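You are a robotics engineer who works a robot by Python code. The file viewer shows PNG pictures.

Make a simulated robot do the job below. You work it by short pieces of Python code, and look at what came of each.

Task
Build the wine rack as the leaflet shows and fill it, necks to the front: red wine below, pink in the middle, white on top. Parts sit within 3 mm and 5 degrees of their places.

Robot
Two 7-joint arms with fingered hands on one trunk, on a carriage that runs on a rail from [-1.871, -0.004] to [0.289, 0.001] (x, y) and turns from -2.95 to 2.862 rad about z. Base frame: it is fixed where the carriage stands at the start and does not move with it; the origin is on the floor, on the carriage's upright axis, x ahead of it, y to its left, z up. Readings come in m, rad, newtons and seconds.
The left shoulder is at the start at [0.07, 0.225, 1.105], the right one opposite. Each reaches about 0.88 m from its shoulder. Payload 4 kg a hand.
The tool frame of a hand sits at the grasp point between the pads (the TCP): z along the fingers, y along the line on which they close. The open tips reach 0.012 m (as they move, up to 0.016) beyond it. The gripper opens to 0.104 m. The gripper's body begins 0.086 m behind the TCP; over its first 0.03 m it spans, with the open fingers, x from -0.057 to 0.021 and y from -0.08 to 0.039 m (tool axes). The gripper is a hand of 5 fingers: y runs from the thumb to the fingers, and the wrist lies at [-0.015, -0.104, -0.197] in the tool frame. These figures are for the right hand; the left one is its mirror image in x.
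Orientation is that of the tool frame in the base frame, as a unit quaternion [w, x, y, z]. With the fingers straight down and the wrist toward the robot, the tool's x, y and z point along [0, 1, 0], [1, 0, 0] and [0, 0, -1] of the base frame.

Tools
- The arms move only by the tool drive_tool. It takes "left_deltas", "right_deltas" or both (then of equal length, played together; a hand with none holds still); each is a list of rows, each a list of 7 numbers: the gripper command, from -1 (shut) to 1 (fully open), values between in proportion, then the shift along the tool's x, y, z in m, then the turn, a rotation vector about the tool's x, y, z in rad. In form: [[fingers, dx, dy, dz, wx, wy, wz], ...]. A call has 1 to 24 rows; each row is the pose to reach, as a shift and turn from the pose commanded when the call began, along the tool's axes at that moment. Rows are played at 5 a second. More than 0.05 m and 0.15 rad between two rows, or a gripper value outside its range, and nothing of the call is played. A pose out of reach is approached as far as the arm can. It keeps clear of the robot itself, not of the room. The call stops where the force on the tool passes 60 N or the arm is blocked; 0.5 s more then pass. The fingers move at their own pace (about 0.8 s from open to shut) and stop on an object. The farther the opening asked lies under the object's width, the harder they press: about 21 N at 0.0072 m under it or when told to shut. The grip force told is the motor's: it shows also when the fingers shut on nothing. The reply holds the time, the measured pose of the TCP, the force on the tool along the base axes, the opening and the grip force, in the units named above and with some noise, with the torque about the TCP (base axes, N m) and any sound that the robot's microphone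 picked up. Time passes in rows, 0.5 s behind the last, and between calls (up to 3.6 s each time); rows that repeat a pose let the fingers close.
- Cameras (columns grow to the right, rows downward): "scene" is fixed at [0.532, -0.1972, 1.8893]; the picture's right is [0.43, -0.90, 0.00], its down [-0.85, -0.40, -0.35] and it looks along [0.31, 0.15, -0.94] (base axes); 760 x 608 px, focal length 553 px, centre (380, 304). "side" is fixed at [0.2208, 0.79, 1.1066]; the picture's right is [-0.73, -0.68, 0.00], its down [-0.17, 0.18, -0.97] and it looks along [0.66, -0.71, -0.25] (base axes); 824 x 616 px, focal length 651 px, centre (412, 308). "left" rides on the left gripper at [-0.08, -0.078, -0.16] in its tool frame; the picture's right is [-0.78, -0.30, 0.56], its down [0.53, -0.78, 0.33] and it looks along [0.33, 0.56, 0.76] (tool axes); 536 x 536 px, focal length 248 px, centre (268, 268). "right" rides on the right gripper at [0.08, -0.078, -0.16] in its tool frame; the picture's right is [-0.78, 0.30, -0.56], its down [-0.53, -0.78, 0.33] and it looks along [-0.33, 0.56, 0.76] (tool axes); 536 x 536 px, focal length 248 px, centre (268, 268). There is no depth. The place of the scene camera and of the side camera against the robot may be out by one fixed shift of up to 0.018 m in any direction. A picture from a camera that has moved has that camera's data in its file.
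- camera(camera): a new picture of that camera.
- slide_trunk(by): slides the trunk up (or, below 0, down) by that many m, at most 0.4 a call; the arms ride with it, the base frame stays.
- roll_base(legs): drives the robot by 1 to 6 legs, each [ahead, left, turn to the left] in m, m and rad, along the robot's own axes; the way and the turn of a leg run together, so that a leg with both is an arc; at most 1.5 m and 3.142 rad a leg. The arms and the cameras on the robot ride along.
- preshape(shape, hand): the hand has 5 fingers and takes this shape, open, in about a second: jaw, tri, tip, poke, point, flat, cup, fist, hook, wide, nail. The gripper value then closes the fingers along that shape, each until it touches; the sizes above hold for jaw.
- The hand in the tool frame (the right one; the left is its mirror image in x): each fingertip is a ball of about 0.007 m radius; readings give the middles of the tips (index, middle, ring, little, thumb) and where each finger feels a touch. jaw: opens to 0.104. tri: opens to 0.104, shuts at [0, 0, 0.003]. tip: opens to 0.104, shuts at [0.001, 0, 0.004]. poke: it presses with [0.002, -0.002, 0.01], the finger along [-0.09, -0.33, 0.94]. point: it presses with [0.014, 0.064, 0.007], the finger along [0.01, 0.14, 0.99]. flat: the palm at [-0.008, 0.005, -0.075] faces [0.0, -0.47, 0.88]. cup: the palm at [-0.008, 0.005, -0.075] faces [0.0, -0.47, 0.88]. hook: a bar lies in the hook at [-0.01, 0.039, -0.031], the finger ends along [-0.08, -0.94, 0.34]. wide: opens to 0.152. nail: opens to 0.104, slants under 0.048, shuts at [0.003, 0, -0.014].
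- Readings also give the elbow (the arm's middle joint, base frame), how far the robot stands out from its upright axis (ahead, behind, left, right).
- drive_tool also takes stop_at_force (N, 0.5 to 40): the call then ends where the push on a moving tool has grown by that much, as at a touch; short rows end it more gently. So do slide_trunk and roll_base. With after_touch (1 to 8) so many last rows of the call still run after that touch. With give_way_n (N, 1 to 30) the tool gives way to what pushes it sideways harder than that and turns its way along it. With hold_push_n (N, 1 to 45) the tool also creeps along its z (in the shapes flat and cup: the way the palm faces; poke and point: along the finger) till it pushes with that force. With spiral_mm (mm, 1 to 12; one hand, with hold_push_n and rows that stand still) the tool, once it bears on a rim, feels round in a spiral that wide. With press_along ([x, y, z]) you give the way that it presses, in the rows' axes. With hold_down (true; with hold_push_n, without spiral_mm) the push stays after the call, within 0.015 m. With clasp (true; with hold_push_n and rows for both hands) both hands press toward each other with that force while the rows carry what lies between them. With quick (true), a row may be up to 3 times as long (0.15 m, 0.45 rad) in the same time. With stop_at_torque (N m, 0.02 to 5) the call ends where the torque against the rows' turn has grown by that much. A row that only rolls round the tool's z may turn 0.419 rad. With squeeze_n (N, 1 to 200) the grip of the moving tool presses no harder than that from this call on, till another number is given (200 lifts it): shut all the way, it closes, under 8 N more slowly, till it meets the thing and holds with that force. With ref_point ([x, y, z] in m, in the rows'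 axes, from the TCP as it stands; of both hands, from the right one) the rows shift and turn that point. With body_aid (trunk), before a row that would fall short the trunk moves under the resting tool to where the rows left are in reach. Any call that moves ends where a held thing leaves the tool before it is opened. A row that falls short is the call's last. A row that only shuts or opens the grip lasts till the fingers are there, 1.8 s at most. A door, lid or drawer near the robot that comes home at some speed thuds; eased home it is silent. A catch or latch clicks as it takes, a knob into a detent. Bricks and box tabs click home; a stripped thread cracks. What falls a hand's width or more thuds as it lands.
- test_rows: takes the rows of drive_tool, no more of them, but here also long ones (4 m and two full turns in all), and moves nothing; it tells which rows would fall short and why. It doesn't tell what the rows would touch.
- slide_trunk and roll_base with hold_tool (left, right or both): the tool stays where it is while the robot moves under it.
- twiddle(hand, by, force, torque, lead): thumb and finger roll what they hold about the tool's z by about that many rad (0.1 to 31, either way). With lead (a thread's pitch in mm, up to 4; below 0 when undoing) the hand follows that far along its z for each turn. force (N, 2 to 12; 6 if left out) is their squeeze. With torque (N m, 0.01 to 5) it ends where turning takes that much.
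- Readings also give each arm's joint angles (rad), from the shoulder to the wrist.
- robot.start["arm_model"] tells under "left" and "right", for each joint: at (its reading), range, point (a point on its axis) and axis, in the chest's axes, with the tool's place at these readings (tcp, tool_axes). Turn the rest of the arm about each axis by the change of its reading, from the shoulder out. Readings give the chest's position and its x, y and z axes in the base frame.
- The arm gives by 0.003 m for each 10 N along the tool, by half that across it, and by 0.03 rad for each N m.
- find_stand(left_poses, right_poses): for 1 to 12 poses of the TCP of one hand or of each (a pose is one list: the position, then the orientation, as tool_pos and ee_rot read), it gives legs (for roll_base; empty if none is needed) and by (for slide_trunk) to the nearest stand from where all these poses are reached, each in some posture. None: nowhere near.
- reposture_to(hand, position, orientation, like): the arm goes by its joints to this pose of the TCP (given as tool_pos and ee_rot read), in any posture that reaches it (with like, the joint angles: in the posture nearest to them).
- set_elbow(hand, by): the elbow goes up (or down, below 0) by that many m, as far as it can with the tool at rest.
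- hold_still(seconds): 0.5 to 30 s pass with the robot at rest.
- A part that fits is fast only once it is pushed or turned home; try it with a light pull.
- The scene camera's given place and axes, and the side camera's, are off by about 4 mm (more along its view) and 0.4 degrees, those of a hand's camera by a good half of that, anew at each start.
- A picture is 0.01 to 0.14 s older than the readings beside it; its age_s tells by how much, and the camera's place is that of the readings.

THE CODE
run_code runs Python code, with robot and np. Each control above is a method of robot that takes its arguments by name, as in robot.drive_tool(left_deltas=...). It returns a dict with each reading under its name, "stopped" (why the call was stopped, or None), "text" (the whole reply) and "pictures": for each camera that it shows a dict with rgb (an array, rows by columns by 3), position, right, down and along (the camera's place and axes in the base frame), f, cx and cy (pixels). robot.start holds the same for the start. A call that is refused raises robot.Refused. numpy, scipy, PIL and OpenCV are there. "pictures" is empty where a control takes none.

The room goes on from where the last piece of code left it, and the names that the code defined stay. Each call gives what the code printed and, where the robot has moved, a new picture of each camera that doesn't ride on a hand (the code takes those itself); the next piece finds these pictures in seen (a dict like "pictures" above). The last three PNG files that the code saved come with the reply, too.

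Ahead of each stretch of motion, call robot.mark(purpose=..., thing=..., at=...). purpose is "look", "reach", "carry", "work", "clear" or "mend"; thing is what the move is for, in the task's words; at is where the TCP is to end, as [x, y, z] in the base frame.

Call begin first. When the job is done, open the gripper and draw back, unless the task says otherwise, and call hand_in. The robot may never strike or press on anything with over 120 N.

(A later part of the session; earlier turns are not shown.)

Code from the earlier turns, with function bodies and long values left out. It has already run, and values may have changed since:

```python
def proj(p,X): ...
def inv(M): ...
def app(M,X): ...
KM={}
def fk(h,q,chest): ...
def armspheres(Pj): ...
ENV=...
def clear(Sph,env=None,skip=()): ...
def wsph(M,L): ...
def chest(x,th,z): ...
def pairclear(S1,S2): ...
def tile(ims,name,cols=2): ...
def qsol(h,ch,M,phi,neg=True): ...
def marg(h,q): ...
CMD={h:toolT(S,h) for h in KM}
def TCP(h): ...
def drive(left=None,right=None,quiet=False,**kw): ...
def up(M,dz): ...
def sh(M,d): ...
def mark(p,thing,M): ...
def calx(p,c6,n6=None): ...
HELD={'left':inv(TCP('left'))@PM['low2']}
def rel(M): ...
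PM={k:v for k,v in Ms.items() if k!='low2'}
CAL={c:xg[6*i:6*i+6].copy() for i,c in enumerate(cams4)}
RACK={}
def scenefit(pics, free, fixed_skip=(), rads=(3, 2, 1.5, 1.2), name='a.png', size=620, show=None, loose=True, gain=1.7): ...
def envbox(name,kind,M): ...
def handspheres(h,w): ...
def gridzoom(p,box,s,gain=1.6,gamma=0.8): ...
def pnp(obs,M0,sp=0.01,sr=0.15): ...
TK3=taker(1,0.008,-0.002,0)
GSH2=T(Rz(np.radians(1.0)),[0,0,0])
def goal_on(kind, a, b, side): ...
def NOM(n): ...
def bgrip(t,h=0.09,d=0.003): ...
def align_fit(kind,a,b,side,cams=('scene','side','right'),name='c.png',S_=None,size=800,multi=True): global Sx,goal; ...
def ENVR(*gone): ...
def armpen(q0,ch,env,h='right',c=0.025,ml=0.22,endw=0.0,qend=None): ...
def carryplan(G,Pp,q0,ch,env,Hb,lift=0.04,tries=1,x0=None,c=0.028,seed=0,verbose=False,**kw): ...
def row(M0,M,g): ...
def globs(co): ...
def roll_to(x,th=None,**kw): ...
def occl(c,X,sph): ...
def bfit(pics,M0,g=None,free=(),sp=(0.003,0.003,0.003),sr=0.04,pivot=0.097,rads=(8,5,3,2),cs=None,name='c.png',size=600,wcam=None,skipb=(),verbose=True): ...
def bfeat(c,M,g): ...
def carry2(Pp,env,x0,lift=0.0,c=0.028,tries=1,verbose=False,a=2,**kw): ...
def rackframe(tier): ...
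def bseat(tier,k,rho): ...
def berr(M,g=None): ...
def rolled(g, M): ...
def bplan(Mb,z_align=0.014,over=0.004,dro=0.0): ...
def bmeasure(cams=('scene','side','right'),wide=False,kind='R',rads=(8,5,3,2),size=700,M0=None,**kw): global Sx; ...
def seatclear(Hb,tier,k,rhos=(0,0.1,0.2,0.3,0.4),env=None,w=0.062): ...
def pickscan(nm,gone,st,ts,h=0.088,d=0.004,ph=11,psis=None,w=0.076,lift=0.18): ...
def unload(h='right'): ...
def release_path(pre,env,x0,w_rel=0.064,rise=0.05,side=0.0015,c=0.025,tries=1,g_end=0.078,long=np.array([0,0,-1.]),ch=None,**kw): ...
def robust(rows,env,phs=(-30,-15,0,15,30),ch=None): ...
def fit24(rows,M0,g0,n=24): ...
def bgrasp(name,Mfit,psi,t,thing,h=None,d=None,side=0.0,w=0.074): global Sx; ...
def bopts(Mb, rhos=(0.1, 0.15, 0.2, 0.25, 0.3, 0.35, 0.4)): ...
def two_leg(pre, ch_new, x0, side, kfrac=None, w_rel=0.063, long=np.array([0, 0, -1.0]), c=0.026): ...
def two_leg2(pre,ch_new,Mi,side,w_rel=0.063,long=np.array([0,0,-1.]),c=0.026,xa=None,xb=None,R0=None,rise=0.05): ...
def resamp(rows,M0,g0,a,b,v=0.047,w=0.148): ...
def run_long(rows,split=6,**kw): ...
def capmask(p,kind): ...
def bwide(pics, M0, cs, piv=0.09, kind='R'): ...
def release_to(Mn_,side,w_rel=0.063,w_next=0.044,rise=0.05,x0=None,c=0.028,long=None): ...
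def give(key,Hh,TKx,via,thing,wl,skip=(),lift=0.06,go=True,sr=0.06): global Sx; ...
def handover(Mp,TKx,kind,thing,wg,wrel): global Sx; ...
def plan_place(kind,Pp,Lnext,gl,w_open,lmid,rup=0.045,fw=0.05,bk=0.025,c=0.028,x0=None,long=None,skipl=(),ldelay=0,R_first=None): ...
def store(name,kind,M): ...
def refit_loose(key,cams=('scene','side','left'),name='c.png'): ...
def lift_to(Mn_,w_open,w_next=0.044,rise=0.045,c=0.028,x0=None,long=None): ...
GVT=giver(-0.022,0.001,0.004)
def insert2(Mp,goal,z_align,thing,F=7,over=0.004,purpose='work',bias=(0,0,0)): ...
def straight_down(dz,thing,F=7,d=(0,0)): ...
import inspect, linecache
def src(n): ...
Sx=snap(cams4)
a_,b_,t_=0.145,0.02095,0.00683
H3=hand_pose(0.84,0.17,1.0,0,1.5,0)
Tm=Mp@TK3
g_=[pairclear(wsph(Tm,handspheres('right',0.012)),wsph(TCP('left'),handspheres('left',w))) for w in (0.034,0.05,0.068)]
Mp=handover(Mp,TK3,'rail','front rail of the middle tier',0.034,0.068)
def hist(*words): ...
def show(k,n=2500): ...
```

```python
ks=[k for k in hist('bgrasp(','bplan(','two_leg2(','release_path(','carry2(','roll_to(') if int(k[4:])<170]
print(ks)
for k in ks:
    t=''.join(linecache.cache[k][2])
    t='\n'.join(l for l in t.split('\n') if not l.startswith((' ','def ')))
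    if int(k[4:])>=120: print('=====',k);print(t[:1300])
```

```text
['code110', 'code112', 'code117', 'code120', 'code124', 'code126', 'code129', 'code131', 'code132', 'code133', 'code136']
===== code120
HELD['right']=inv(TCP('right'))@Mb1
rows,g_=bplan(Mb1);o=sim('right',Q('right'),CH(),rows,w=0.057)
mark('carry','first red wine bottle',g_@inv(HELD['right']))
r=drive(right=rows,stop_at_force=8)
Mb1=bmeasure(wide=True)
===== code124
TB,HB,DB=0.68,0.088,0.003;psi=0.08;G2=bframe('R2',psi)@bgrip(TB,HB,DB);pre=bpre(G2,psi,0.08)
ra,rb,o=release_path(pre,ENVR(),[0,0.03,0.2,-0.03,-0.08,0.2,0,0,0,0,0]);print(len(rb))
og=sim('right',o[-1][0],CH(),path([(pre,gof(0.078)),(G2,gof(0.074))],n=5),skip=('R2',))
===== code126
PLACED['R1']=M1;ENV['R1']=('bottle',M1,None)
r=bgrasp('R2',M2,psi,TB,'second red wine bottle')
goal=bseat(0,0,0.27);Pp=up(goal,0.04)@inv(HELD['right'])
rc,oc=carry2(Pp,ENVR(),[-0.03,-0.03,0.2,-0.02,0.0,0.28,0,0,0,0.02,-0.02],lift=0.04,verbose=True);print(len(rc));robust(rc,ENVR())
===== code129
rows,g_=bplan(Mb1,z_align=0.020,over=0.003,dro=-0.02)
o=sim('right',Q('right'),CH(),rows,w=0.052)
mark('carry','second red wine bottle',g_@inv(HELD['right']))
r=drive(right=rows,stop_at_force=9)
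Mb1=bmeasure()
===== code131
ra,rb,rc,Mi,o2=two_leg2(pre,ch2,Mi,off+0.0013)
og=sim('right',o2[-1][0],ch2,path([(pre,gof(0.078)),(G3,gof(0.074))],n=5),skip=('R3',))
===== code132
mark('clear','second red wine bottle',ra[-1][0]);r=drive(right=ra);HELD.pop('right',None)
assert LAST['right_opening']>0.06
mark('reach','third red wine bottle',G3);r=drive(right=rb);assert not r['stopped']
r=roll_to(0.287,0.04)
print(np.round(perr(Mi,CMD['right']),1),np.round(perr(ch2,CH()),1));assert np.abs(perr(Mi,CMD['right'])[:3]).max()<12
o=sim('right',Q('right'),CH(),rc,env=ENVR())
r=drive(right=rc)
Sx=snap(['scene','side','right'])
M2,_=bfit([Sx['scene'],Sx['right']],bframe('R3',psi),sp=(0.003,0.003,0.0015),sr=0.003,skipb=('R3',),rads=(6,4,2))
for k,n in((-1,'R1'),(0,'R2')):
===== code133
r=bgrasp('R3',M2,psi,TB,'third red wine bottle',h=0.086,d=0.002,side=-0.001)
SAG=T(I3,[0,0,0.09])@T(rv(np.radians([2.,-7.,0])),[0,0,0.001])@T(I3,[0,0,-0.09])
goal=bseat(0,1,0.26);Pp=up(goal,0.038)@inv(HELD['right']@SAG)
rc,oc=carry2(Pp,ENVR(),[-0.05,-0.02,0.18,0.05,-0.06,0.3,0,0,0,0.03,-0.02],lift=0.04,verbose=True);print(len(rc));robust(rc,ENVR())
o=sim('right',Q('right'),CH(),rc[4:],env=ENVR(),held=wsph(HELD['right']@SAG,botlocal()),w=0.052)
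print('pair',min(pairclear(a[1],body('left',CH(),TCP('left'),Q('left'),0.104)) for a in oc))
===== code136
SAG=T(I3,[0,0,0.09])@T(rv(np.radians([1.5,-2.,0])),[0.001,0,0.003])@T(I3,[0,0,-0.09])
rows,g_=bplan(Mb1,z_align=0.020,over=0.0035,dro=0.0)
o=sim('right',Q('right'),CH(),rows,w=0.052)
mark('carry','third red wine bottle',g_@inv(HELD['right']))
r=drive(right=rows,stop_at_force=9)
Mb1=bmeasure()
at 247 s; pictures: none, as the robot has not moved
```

```python
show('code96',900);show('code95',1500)
envbox('r1F','rail',NOM('r1F'))
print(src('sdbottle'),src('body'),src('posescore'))
for st in [(0.287,0.04,1.11),(0.287,0.2,1.11),(0.287,0.35,1.11)]:
    pickscan('P2',(),st,(0.68,0.78),h=0.086,d=0.002)
    pickscan('P3',('P2',),st,(0.68,0.78),h=0.086,d=0.002)
    pickscan('P1',('P2','P3'),st,(0.68,0.78,0.9),h=0.086,d=0.002,w=0.072)
```

```text
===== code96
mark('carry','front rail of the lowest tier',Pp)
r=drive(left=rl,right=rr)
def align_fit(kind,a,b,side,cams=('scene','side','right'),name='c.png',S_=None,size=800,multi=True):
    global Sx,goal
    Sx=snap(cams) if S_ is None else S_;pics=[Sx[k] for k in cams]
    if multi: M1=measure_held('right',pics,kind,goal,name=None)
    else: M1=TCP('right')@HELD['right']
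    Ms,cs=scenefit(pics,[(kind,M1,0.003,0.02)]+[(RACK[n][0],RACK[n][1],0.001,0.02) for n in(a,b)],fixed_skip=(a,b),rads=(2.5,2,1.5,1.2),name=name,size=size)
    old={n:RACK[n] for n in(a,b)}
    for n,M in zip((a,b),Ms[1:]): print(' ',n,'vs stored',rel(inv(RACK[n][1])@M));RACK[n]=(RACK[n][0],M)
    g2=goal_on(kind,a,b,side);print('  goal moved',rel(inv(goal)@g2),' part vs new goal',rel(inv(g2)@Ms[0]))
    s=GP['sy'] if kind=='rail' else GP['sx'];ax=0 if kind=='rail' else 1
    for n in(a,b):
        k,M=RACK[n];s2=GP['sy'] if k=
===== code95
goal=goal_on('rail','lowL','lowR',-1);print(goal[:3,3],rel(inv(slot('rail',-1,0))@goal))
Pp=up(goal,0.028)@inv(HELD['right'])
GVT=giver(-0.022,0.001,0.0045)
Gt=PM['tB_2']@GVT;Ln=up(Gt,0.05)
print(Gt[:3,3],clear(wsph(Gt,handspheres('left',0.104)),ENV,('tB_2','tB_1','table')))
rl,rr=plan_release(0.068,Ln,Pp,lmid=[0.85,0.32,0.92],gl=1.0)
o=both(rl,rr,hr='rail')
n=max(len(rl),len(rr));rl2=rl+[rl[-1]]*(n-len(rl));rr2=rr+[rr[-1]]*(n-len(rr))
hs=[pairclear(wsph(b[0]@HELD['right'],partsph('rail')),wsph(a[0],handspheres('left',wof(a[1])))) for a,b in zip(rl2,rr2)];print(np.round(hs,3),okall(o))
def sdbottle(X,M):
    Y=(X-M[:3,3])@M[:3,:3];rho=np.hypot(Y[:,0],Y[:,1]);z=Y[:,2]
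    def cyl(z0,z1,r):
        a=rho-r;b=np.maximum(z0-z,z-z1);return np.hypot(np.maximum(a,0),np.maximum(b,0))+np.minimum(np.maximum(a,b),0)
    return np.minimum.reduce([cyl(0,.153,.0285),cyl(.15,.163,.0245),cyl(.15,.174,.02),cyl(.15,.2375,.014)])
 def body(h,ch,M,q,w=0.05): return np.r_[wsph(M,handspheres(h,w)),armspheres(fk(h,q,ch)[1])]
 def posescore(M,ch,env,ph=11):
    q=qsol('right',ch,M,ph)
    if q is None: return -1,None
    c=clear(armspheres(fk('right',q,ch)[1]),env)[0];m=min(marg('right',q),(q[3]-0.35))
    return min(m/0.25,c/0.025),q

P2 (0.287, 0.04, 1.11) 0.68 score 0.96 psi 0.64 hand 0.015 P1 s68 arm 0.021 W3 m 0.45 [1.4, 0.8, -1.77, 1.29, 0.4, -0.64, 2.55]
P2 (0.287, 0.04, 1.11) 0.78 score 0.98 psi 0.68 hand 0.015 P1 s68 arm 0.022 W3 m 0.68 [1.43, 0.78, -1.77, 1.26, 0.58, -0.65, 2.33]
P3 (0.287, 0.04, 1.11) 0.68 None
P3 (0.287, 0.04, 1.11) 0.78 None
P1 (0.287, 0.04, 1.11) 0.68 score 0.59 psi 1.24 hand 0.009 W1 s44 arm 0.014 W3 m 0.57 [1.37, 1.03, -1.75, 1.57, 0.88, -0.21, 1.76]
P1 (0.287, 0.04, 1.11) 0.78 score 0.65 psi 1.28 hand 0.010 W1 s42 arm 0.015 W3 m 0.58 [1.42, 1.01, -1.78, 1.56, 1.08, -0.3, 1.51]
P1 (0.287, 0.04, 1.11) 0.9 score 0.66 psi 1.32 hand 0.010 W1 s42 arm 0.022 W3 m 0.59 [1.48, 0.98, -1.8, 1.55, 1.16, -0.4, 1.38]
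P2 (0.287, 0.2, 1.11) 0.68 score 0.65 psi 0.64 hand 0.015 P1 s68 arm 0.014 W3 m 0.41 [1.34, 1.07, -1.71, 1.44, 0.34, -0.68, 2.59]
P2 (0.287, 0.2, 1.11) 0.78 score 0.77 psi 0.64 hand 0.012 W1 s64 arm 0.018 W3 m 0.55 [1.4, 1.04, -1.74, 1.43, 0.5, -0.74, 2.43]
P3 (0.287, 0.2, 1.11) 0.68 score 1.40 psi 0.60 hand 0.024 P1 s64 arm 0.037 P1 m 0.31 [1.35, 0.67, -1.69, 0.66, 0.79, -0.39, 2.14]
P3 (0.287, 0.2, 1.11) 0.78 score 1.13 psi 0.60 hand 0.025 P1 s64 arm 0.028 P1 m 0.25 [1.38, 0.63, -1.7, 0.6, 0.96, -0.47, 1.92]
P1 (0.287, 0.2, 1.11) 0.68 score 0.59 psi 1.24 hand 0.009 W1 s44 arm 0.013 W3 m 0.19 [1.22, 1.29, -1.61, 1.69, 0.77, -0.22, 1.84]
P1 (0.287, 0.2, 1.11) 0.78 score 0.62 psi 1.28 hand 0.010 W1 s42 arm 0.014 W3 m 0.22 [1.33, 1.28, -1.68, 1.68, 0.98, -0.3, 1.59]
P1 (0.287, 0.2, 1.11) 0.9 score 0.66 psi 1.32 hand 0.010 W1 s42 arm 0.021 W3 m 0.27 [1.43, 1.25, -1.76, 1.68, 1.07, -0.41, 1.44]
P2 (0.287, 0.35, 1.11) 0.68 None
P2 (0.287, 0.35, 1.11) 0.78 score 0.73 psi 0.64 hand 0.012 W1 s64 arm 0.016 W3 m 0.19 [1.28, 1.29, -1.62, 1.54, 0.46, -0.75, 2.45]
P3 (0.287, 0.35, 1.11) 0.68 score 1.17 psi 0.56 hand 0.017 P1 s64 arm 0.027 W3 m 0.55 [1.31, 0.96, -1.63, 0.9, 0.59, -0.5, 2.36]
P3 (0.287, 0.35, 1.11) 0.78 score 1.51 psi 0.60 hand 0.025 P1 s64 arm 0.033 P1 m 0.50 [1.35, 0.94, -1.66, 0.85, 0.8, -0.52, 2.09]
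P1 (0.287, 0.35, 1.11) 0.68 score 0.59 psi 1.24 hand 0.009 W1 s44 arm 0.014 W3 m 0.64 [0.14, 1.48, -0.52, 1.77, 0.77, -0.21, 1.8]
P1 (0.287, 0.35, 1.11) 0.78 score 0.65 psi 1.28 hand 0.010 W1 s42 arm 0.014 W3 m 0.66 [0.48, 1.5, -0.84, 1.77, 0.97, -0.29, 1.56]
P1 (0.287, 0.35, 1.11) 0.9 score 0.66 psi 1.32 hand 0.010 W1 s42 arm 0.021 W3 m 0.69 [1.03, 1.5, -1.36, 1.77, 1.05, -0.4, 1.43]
at 247 s; pictures: none, as the robot has not moved
```

```python
print(np.round(bseat(1,0,0.26),3))
def seatscan(st,tier,t,h=0.086,d=0.002,ph=11):
    ch=chest(*st);out=[]
    for k in(-1,0,1):
        M=bseat(tier,k,0.26)@bgrip(t,h,d)
        qs=[qsol('right',ch,X,ph) for X in(M,up(M,0.05))]
        if any(q is None for q in qs): out.append(None);continue
        out.append('m %.2f c %.3f %s'%(min(marg('right',q) for q in qs),min(clear(armspheres(fk('right',q,ch)[1]),ENVR())[0] for q in qs),np.round(qs[0],1).tolist()))
    print('seat',st,t,out)
for st in [(0.287,0.12,1.11),(0.287,0.2,1.16),(0.287,0.2,1.2),(0.287,0.28,1.2),(0.287,0.28,1.25)]:
    pickscan('P2',(),st,(0.78,),h=0.086,d=0.002,psis=np.arange(0.2,1.2,0.04))
    pickscan('P3',('P2',),st,(0.72,),h=0.086,d=0.002,psis=np.arange(0.2,1.2,0.04))
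    pickscan('P1',('P2','P3'),st,(0.78,0.9),h=0.086,d=0.002,w=0.072,psis=np.arange(1.1,1.7,0.04))
    seatscan(st,1,0.78)
```

```text
[[ 0.001  0.004 -1.     0.968]
 [-0.257 -0.966 -0.004 -0.003]
 [-0.966  0.257  0.     0.956]
 [ 0.     0.     0.     1.   ]]
P2 (0.287, 0.12, 1.11) 0.78 score 0.80 psi 0.68 hand 0.015 P1 s68 arm 0.018 W3 m 0.63 [1.42, 0.92, -1.76, 1.34, 0.54, -0.67, 2.36]
P3 (0.287, 0.12, 1.11) 0.72 score 0.41 psi 0.52 hand 0.013 P1 s64 arm 0.015 P1 m 0.09 [1.37, 0.45, -1.72, 0.44, 0.9, -0.45, 2.04]
P1 (0.287, 0.12, 1.11) 0.78 score 0.62 psi 1.26 hand 0.009 W1 s44 arm 0.017 W3 m 0.45 [1.39, 1.14, -1.75, 1.64, 0.94, -0.31, 1.65]
P1 (0.287, 0.12, 1.11) 0.9 score 0.66 psi 1.30 hand 0.010 W1 s42 arm 0.024 W3 m 0.47 [1.46, 1.12, -1.79, 1.63, 1.05, -0.42, 1.48]
seat (0.287, 0.12, 1.11) 0.78 ['m 0.47 c 0.087 [1.9, 0.9, -1.9, 2.0, 1.1, -0.8, -0.4]', 'm 0.55 c 0.140 [1.8, 0.7, -1.8, 2.0, 1.1, -0.9, -0.3]', 'm 0.67 c 0.150 [1.8, 0.4, -1.7, 1.8, 1.0, -1.0, -0.2]']
P2 (0.287, 0.2, 1.16) 0.78 score 0.98 psi 0.68 hand 0.015 P1 s68 arm 0.023 W3 m 0.54 [1.25, 1.01, -1.66, 1.34, 0.39, -0.64, 2.46]
P3 (0.287, 0.2, 1.16) 0.72 score 0.57 psi 0.52 hand 0.013 P1 s64 arm 0.015 P1 m 0.12 [1.27, 0.55, -1.67, 0.47, 0.74, -0.4, 2.2]
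P1 (0.287, 0.2, 1.16) 0.78 score 0.62 psi 1.26 hand 0.009 W1 s44 arm 0.018 W3 m 0.36 [1.11, 1.23, -1.54, 1.62, 0.73, -0.25, 1.77]
P1 (0.287, 0.2, 1.16) 0.9 score 0.66 psi 1.30 hand 0.010 W1 s42 arm 0.025 W3 m 0.37 [1.21, 1.21, -1.62, 1.62, 0.88, -0.36, 1.57]
seat (0.287, 0.2, 1.16) 0.78 ['m 0.40 c 0.084 [1.8, 1.0, -1.9, 2.1, 0.9, -0.8, -0.3]', 'm 0.47 c 0.145 [1.7, 0.8, -1.9, 2.0, 0.9, -0.9, -0.2]', 'm 0.60 c 0.163 [1.7, 0.5, -1.8, 1.9, 0.9, -0.9, -0.1]']
P2 (0.287, 0.2, 1.2) 0.78 score 1.13 psi 0.72 hand 0.017 P1 s68 arm 0.025 W3 m 0.52 [1.14, 0.97, -1.6, 1.25, 0.31, -0.54, 2.49]
P3 (0.287, 0.2, 1.2) 0.72 None
P1 (0.287, 0.2, 1.2) 0.78 score 0.62 psi 1.26 hand 0.009 W1 s44 arm 0.019 W3 m 0.51 [0.97, 1.17, -1.47, 1.54, 0.58, -0.2, 1.88]
P1 (0.287, 0.2, 1.2) 0.9 score 0.66 psi 1.30 hand 0.010 W1 s42 arm 0.026 wallR m 0.50 [1.07, 1.16, -1.54, 1.55, 0.78, -0.3, 1.62]
seat (0.287, 0.2, 1.2) 0.78 ['m 0.40 c 0.085 [1.7, 1.0, -1.9, 2.1, 0.8, -0.7, -0.3]', 'm 0.48 c 0.147 [1.6, 0.8, -1.9, 2.0, 0.8, -0.8, -0.1]', 'm 0.60 c 0.173 [1.6, 0.5, -1.9, 1.9, 0.8, -0.9, -0.0]']
P2 (0.287, 0.28, 1.2) 0.78 score 1.08 psi 0.72 hand 0.017 P1 s68 arm 0.024 W3 m 0.50 [1.04, 1.09, -1.5, 1.32, 0.28, -0.56, 2.5]
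P3 (0.287, 0.28, 1.2) 0.72 score 0.59 psi 0.52 hand 0.013 P1 s64 arm 0.014 P1 m 0.13 [1.17, 0.64, -1.6, 0.48, 0.59, -0.36, 2.33]
P1 (0.287, 0.28, 1.2) 0.78 score 0.62 psi 1.26 hand 0.009 W1 s44 arm 0.019 W3 m 0.22 [0.73, 1.28, -1.22, 1.59, 0.55, -0.2, 1.88]
P1 (0.287, 0.28, 1.2) 0.9 score 0.66 psi 1.30 hand 0.010 W1 s42 arm 0.026 wallR m 0.23 [0.86, 1.28, -1.33, 1.61, 0.75, -0.31, 1.63]
seat (0.287, 0.28, 1.2) 0.78 ['m 0.34 c 0.084 [1.7, 1.1, -2.0, 2.1, 0.8, -0.8, -0.2]', 'm 0.41 c 0.146 [1.6, 0.9, -1.9, 2.1, 0.7, -0.9, -0.1]', 'm 0.53 c 0.170 [1.6, 0.6, -1.9, 2.0, 0.7, -0.9, 0.0]']
P2 (0.287, 0.28, 1.25) 0.78 score 1.23 psi 0.76 hand 0.020 P1 s68 arm 0.027 W3 m 0.44 [0.92, 1.02, -1.43, 1.17, 0.15, -0.44, 2.57]
P3 (0.287, 0.28, 1.25) 0.72 None
P1 (0.287, 0.28, 1.25) 0.78 score 0.64 psi 1.30 hand 0.010 W1 s42 arm 0.016 W3 m 0.73 [0.63, 1.18, -1.18, 1.45, 0.6, -0.09, 1.76]
P1 (0.287, 0.28, 1.25) 0.9 score 0.67 psi 1.42 hand 0.010 W1 s42 arm 0.017 W3 m 0.63 [0.74, 1.18, -1.26, 1.43, 1.34, -0.18, 0.91]
seat (0.287, 0.28, 1.25) 0.78 ['m 0.36 c 0.087 [1.5, 1.1, -1.9, 2.1, 0.6, -0.7, -0.2]', 'm 0.43 c 0.150 [1.5, 0.9, -1.9, 2.0, 0.6, -0.8, -0.0]', 'm 0.55 c 0.179 [1.5, 0.6, -1.9, 1.9, 0.6, -0.9, 0.1]']
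at 247 s; pictures: none, as the robot has not moved
```

```python
ENV.pop('r1F')
goal=goal_on('rail','t0L','t0R',-1);print(rel(inv(NOM('r1F'))@goal), goal[:3,3]);Pp=sh(up(goal,0.028)@inv(HELD['right']),np.array([0.002,-0.0013,0.001]))
Ln=sh(PM['tB_1']@GVT,np.array([-0.06,0.02,0.12]));print(Ln[:3,3])
rl,rr,o=plan_place('rail',Pp,Ln,1.0,0.068,[0.81,0.30,0.98],fw=0.06,bk=0.035,R_first=sh(CMD['right'],np.array([0.026,-0.012,0.0])))
print(np.round([m[:3,3] for m,g in rr],3));print(np.round([m[:3,3] for m,g in rl],3))
```

```text
[-0.3  1.3  0.8  0.   0.1  0. ] [ 0.8428 -0.0028  0.9186]
[0.9233 0.3493 0.8891]
opt cost 0.252 minclear 0.057 [ 0.003  0.015  0.003  0.001  0.012  0.001 -0.001  0.    -0.     0.003 -0.001]
left n 16 err 0.0000 lim 0.08 | hand 0.085 t0L s42 r0 | arm 0.174 table s9 r0 | q [ 1.26  0.98 -1.2   1.58  1.05 -1.13  0.59] elb [0.53 0.51 1.05]
right n 16 err 0.0000 lim 0.40 | hand 0.011 t0L s71 r8 | arm 0.146 W3 s4 r8 | q [ 1.75  0.5  -1.7   1.87  1.09 -1.28  1.38] elb [ 0.67 -0.36  1.16]
pair [0.024, 0.048, 0.049, 0.042, 0.047, 0.083, 0.115, 0.136, 0.151, 0.153, 0.145, 0.143, 0.15, 0.148, 0.139, 0.131]
test: ['every row is in reach']
part-left [0.024 0.05  0.049 0.042 0.047 0.083 0.115 0.136 0.151 0.158 0.164 0.163 0.153 0.148 0.139 0.131]
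env r [62, 63, 62, 61, 59, 55, 36, 19, 11, 11, 11, 11, 11, 11, 11, 11]
env l [85, 88, 90, 97, 107, 123, 140, 157, 156, 153, 149, 146, 143, 137, 120, 105] False 16
[[ 0.848  0.154  0.996]
 [ 0.861  0.137  0.996]
 [ 0.86   0.103  0.995]
 [ 0.856  0.07   0.993]
 [ 0.852  0.036  0.991]
 [ 0.848  0.003  0.988]
 [ 0.847 -0.011  0.969]
 [ 0.847 -0.011  0.952]
 [ 0.847 -0.011  0.944]]
[[0.818 0.204 1.002]
 [0.8   0.204 1.003]
 [0.801 0.208 1.002]
 [0.802 0.217 1.   ]
 [0.803 0.23  0.997]
 [0.805 0.247 0.993]
 [0.806 0.264 0.989]
 [0.808 0.281 0.985]
 [0.813 0.297 0.979]
 [0.829 0.308 0.97 ]
 [0.849 0.317 0.959]
 [0.869 0.326 0.948]
 [0.889 0.335 0.937]
 [0.91  0.343 0.925]
 [0.921 0.348 0.903]
 [0.923 0.349 0.889]]
at 247 s; pictures: scene, side
```

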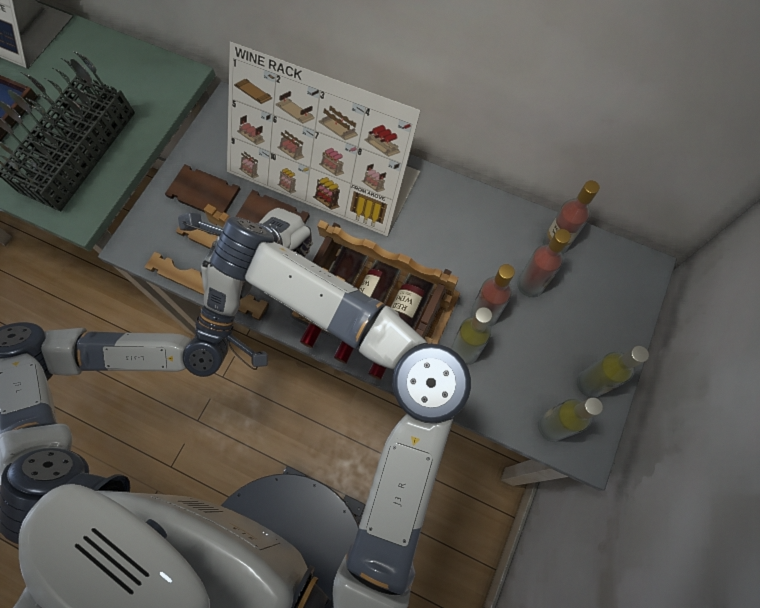

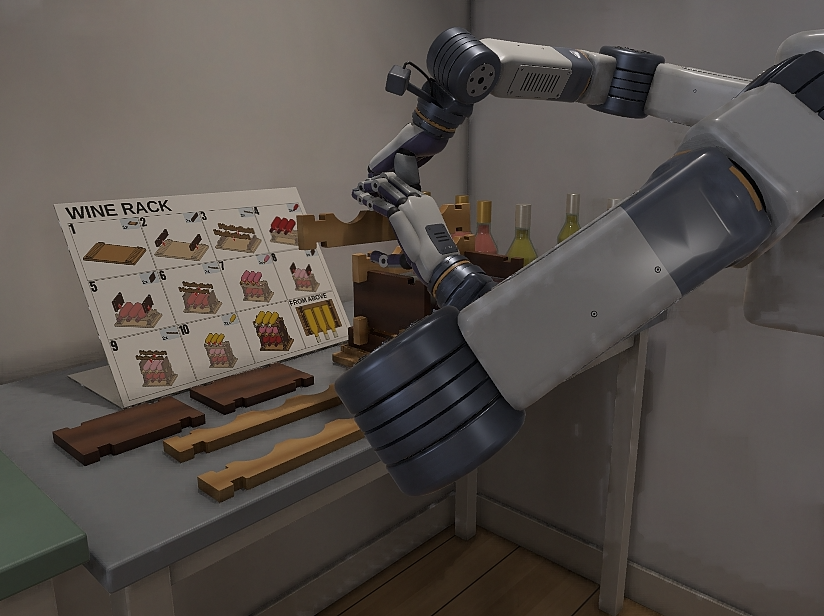

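```python
print([ (round(marg('left',a[0]),2), int(np.minimum(a[0]-KM['left']['rng'][:,0],KM['left']['rng'][:,1]-a[0]).argmin())) for a in o[0]])
rl,rr,o=plan_place('rail',Pp,Ln,1.0,0.068,[0.84,0.33,0.97],fw=0.06,bk=0.028,R_first=sh(CMD['right'],np.array([0.028,-0.012,0.0])))
print([ (round(marg('left',a[0]),2)) for a in o[0]])
```

```text
[(0.31, 3), (0.26, 3), (0.24, 3), (0.2, 3), (0.15, 3), (0.11, 3), (0.08, 3), (0.08, 3), (0.11, 3), (0.19, 3), (0.31, 3), (0.45, 3), (0.61, 3), (0.79, 3), (0.86, 5), (0.88, 5)]
opt cost 0.252 minclear 0.057 [ 0.003  0.01   0.002  0.     0.003  0.001  0.001  0.    -0.001  0.002 -0.   ]
left n 16 err 0.0000 lim 0.16 | hand 0.084 t0L s42 r0 | arm 0.171 table s9 r0 | q [ 1.29  0.99 -1.24  1.58  1.07 -1.11  0.6 ] elb [0.53 0.51 1.06]
right n 16 err 0.0000 lim 0.40 | hand 0.011 t0L s71 r8 | arm 0.146 W3 s4 r8 | q [ 1.76  0.5  -1.7   1.87  1.09 -1.28  1.38] elb [ 0.67 -0.36  1.16]
pair [0.022, 0.046, 0.043, 0.034, 0.045, 0.092, 0.13, 0.155, 0.174, 0.168, 0.16, 0.157, 0.153, 0.149, 0.139, 0.131]
test: ['every row is in reach']
part-left [0.022 0.046 0.043 0.034 0.045 0.092 0.13  0.155 0.174 0.18  0.171 0.161 0.153 0.149 0.139 0.131]
env r [62, 62, 62, 61, 59, 55, 36, 19, 11, 11, 11, 11, 11, 11, 11, 11]
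env l [84, 86, 90, 98, 112, 132, 153, 151, 147, 145, 144, 142, 139, 136, 120, 105] True 16
[0.32, 0.28, 0.26, 0.23, 0.2, 0.17, 0.16, 0.18, 0.23, 0.3, 0.4, 0.51, 0.65, 0.81, 0.88, 0.9]
at 247 s; pictures: scene, side
```

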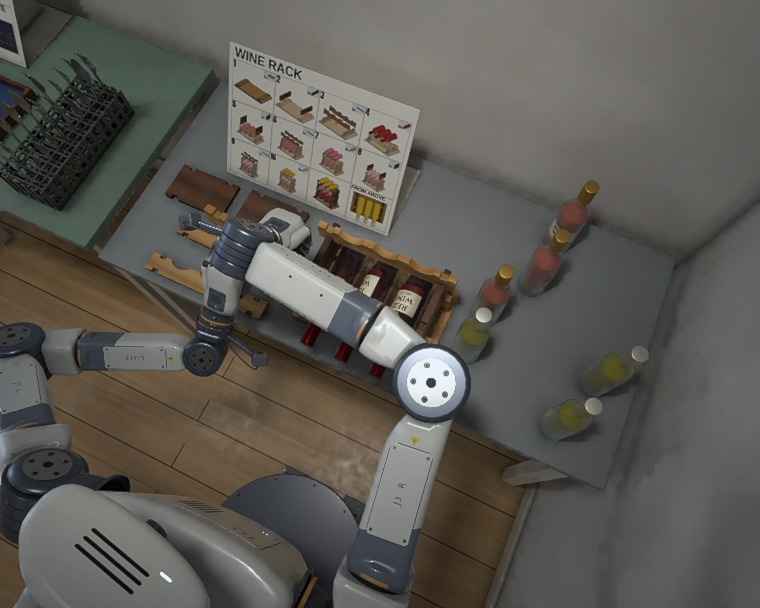

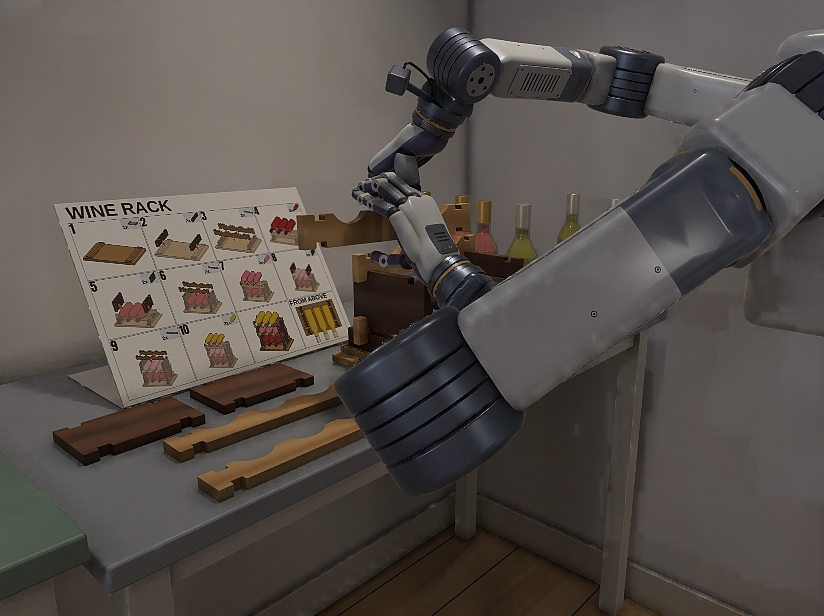

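```python
mark('carry','front rail of the middle tier',goal@inv(HELD['right']))
r=drive(left=rl,right=rr)
Mp,g2,Ms,cs=align_fit('rail','t0L','t0R',-1)
```

```text
t 250.6 stopped: None | base [0.2825, 0.0009, 0.038] z 1.1139
  * right_touch : [[0.007, 0.006, 0.0048], [-0.0101, 0.0042, 0.0041], [-0.0269, 0.0009, -0.0004], [-0.0422, 0.0002, -0.0119], [-0.0005, -0.0087, 0.0025]]
  * left joints allow a turn about the tool's z of : [1.92, -2.443]
  * right joints allow a turn about the tool's z of : [2.443, -3.665]
  left [0.921, 0.3506, 0.8901] err [-2.3  1.3  1.   5.6  2.8  5.7] F [-0.1, 0.4, -0.2] Tq [0.04, 0.0, -0.04] open 0.0967 grip 0.2 
     q [ 1.26  0.98 -1.2   1.59  1.05 -1.14  0.6 ] elb [0.535, 0.5086, 1.0576] sw -11
  right [0.8444, -0.0116, 0.9434] err [-2.1 -0.2 -0.6 -2.  -2.9  3.1] F [0.0, 0.4, 0.2] Tq [-0.02, -0.02, 0.0] open 0.0025 grip 21.2 
     q [ 1.76  0.5  -1.7   1.88  1.09 -1.28  1.38] elb [0.6694, -0.357, 1.1686] sw 9
multi [  0.5  -1.9  -1.5 -30.7  29.9 -43.3] [0.76 0.76 0.74 0.73 0.73 0.73 0.72 0.6  0.44]
fit: [(493, 0.13), (908, 0.18), (931, 0.13)]
  obj 0 rail moved [ -0.4   0.2   0.7 -18.8   6.  -10.5] sd [0.2 0.2 0.4 2.9 3.4 1.6]
  pic shifts [[-0.2, -0.1, 0.2, 0.0, -0.0, 0.0], [-0.7, 0.1, 0.5, -0.0, -0.0, 0.1], [0.2, 0.8, 0.1, -0.6, -0.2, 0.9]]
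  in-hand change [ 1.5 -1.  -0.5 -2.1 -3.1  2.8]  part vs goal [ 3.  27.4 -0.3 -1.9 -2.9  2.9]
fit: [(491, 0.13), (908, 0.17), (930, 0.13)]
  obj 0 rail moved [ 0.1 -0.3 -0.  -0.1  0.9 -0.2] sd [0.3 0.2 0.4 3.  3.4 1.6]
  obj 1 tall moved [ 0.3 -0.3 -0.4 -2.  -1.3 -0.7] sd [0.2 0.2 0.4 3.1 3.5 2. ]
  obj 2 tall moved [-0.1  0.1 -0.   2.3  5.2 -0.9] sd [ 0.3  0.5  0.7 10.1  5.8  8.4]
  pic shifts [[-0.2, -0.2, 0.2, 0.1, -0.0, 0.0], [-0.6, 0.1, 0.5, -0.0, -0.1, 0.1], [0.4, 0.3, 0.1, 0.2, 0.4, 1.1]]
  t0L vs stored [ 0.3 -0.4  0.3 -0.1 -0.   0.1]
  t0R vs stored [-0.1 -0.  -0.1  0.1 -0.  -0.3]
  goal moved [ 0.1 -0.1 -0.2  0.  -0.1  0. ]  part vs new goal [ 3.2 27.5 -0.3 -2.  -2.9  2.9]
  notch offset at t0L [ 5.6 -3.9 21.3]
  notch offset at t0R [-6.2 -4.1 33.7]
at 251 s; pictures: scene, side, c.png
```

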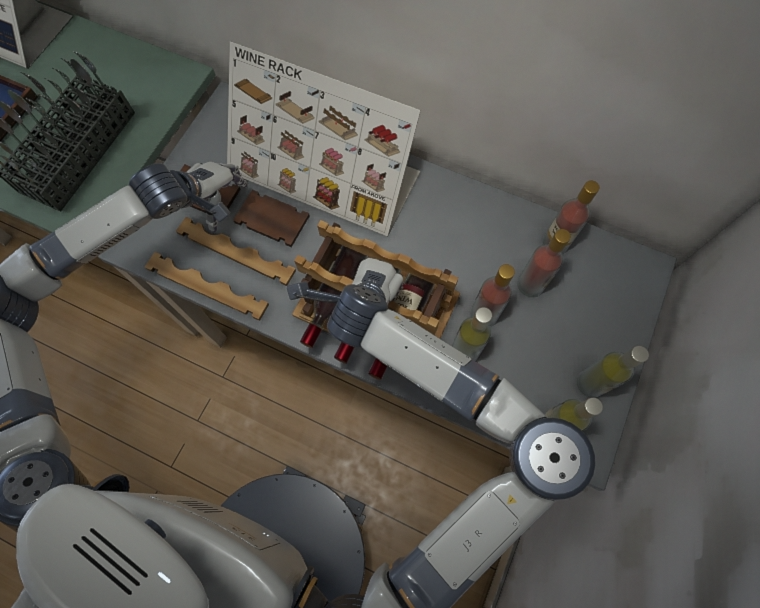

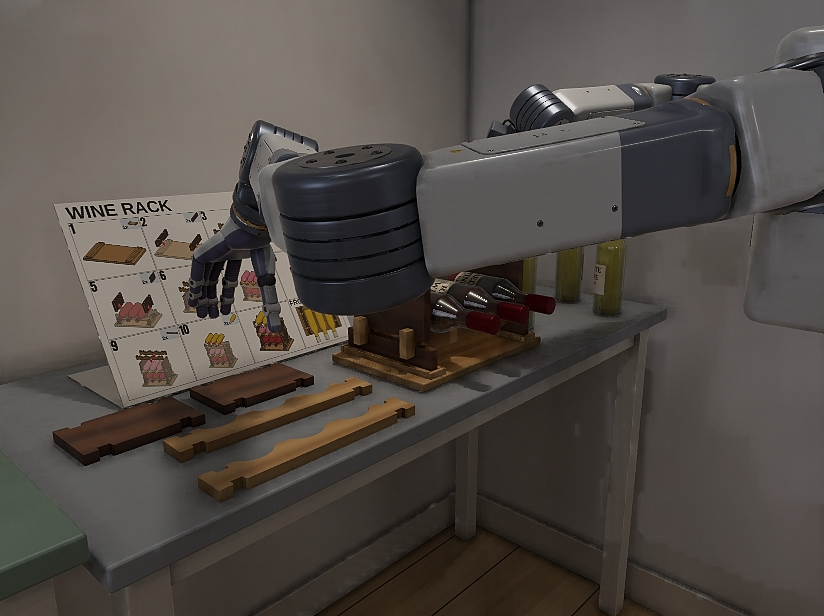

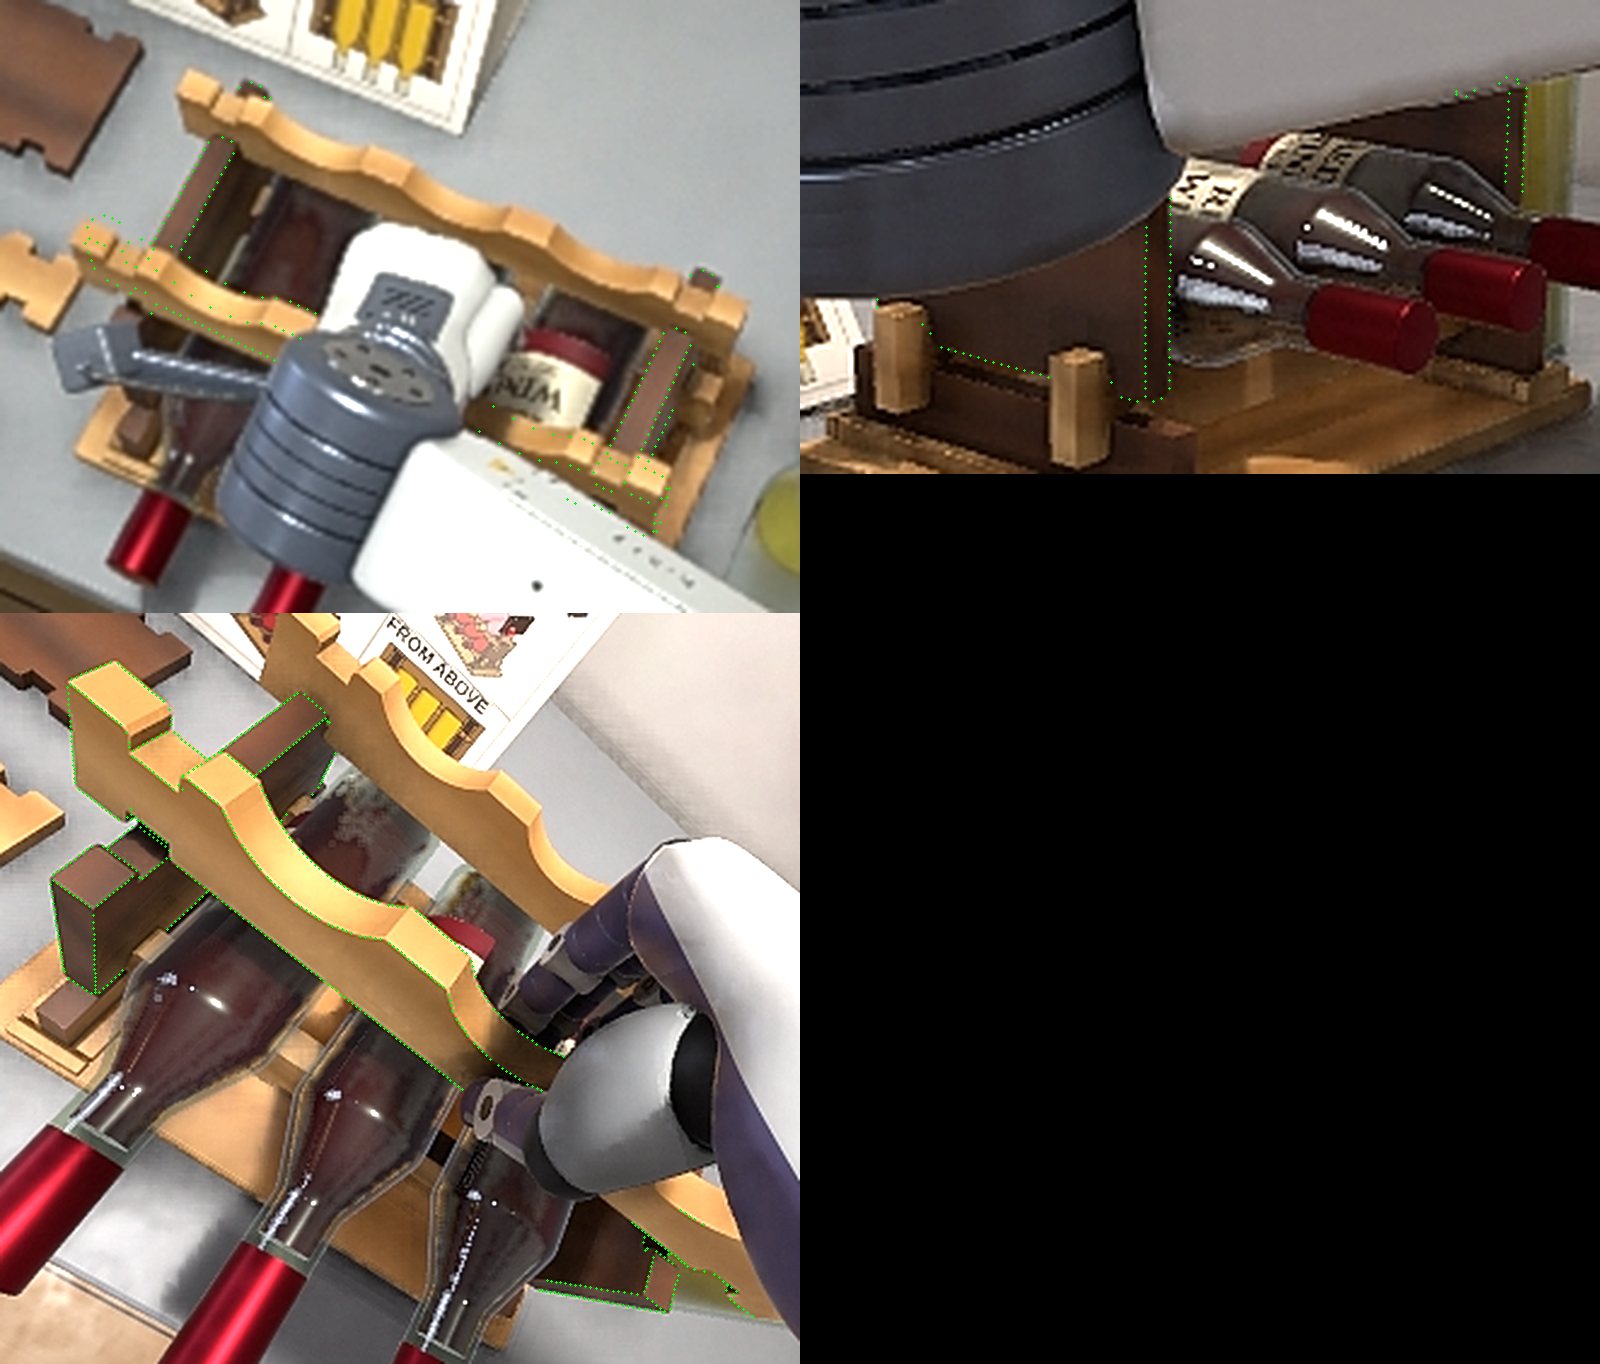

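```python
Hold=inv(sh(Pp,-np.array([0.002,-0.0013,0.001])))@up(goal,0.028);M0=TCP('right')@Hold
pics=[Sx[k] for k in ('scene','side','right')]
Ms,cs=scenefit(pics,[('rail',M0,0.003,0.02)]+[(RACK[n][0],RACK[n][1],0.001,0.02) for n in('t0L','t0R')],fixed_skip=('t0L','t0R'),rads=(4,3,2,1.5,1.2),name='c.png',size=800)
print(rel(inv(goal)@Ms[0]),rel(inv(goal)@M0))
tile([gridzoom(Sx['scene'],(285,245,335,290),14),gridzoom(Sx['scene'],(405,300,455,345),14)],'a.png')
```

```text
fit: [(508, 0.14), (907, 0.17), (860, 0.14)]
  obj 0 rail moved [ -0.7  -0.1   1.3  10.4  11.  -23.8] sd [0.4 0.3 0.8 7.6 4.  3.8]
  obj 1 tall moved [ 0.3 -0.3 -0.4 -2.1 -1.5 -0.7] sd [0.2 0.2 0.5 3.1 3.5 2. ]
  obj 2 tall moved [-0.1  0.1 -0.1  1.6  4.9  0.5] sd [ 0.3  0.5  0.7 10.1  5.7  8. ]
  pic shifts [[-0.1, -0.2, 0.2, 0.1, -0.0, 0.0], [-0.6, 0.1, 0.5, -0.0, -0.0, 0.1], [0.3, 0.3, 0.1, 0.2, 0.2, 1.2]]
[ 1.5 29.7  0.9 -0.5 -1.2 -0.5] [ 1.5 28.4  0.2  0.2  0.2  0.1]
at 251 s; pictures: c.png, a.png
```

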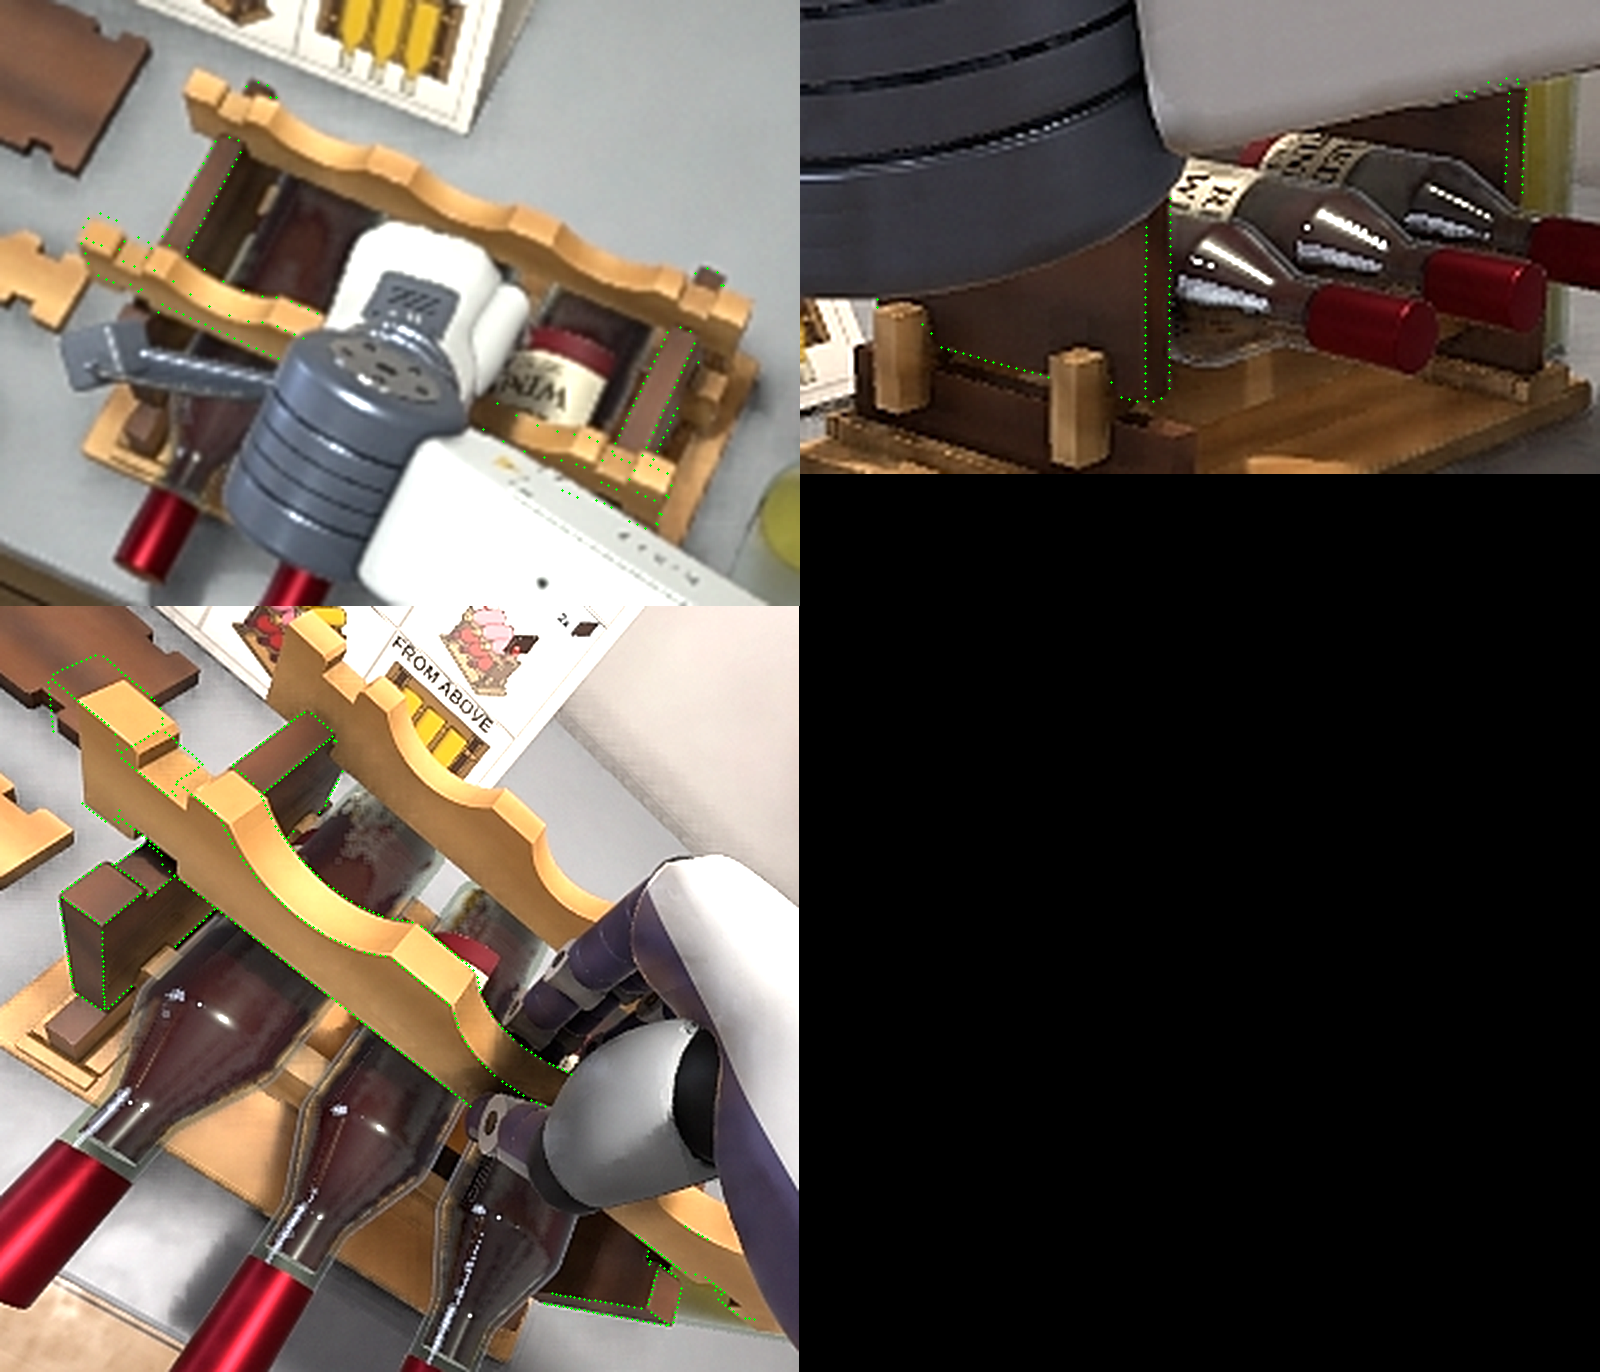

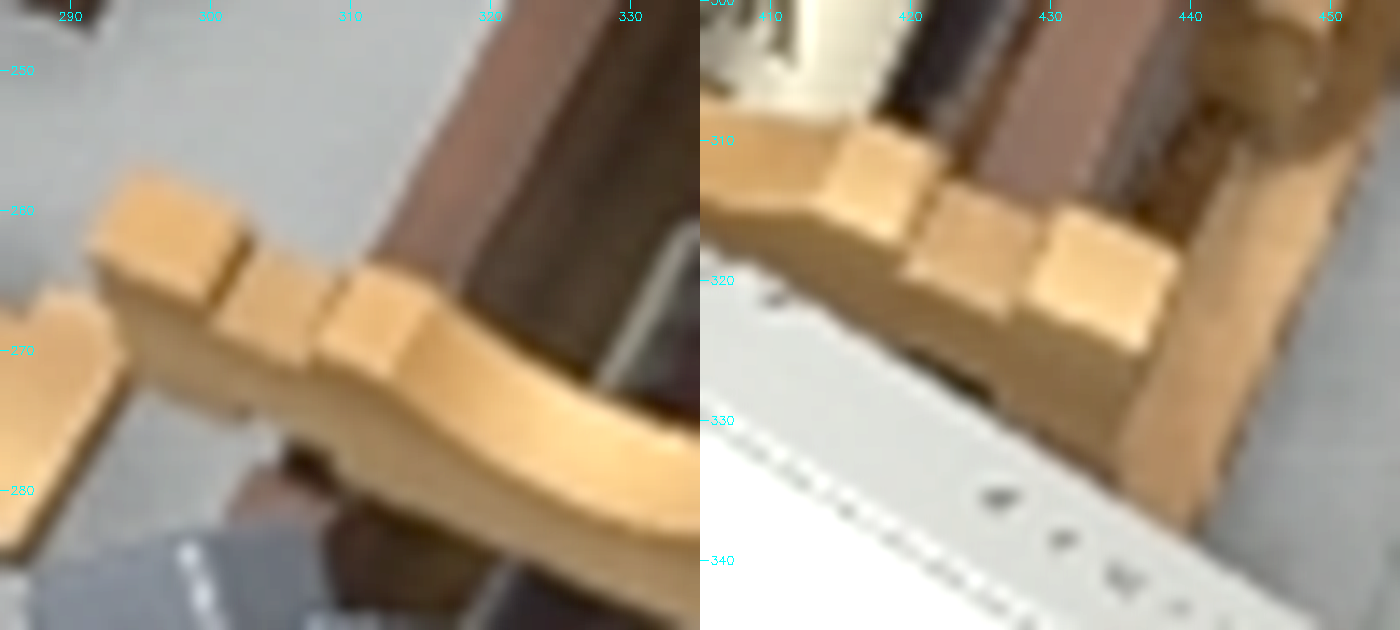

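```python
Mbad=TCP('right')@HELD['right'];cR=calx(Sx['right'],CAL['right'])
Xs=np.array([[-a_,b_,t_],[-a_,b_,-t_],[-a_,-b_,t_],[-0.0476,b_,t_],[-0.0263,b_,t_],[-0.0263,b_,-t_]])
uv=proj(cR,app(Mbad,Xs));print(np.round(uv,1))
obs=[(Sx['right'],X[None],u) for X,u in zip(Xs,uv)]+[(Sx['scene'],np.array([X]),np.array(u)) for X,u in [([-a_,b_,t_],(291.3,262.7)),([-a_,b_,-t_],(294.8,256.7)),([a_,b_,t_],(436.6,325.3)),([a_,b_,-t_],(439.3,318.2)),([0.1002,b_,t_],(413,314.3))]]
M1=pnp(obs,M0,sp=0.02,sr=0.3);print(rel(inv(goal)@M1))
Ms,cs=scenefit(pics,[('rail',M1,0.003,0.02)]+[(RACK[n][0],RACK[n][1],0.001,0.02) for n in('t0L','t0R')],fixed_skip=('t0L','t0R'),rads=(3,2,1.5,1.2),name='c.png',size=800)
print(rel(inv(goal)@Ms[0]))
```

```text
[[ 85.4 159.4]
 [105.  150.9]
 [ 89.  203.1]
 [217.3 266.5]
 [242.8 287.2]
 [252.4 273.3]]
pnp res [-1.1  0.9 -1.4  0.2 -0.1 -0.1  0.3 -0.4  0.3 -0.9  0.1 -1.1  2.7 -1.3  2.9 -1.3  0.3  0.8  0.8  1.3  0.7  1.3]
[ 3.2 26.2 -2.7 -0.7 -1.9  2.6]
fit: [(495, 0.13), (905, 0.17), (928, 0.12)]
  obj 0 rail moved [ -2.2  -0.1   1.1  -5.8  20.6 -18.2] sd [0.3 0.2 0.4 2.9 3.4 1.6]
  obj 1 tall moved [ 0.3 -0.3 -0.4 -1.9 -1.3 -0.7] sd [0.2 0.2 0.4 3.2 3.5 2. ]
  obj 2 tall moved [-0.1  0.   0.   1.   4.8 -1.3] sd [ 0.3  0.5  0.7 10.   5.8  8.3]
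  pic shifts [[-0.2, -0.2, 0.2, 0.1, -0.0, 0.0], [-0.6, 0.1, 0.5, -0.0, -0.1, 0.1], [0.4, 0.3, 0.1, 0.3, 0.4, 1.1]]
[ 3.3 27.3 -0.5 -1.9 -2.9  2.9]
at 251 s; pictures: c.png
```

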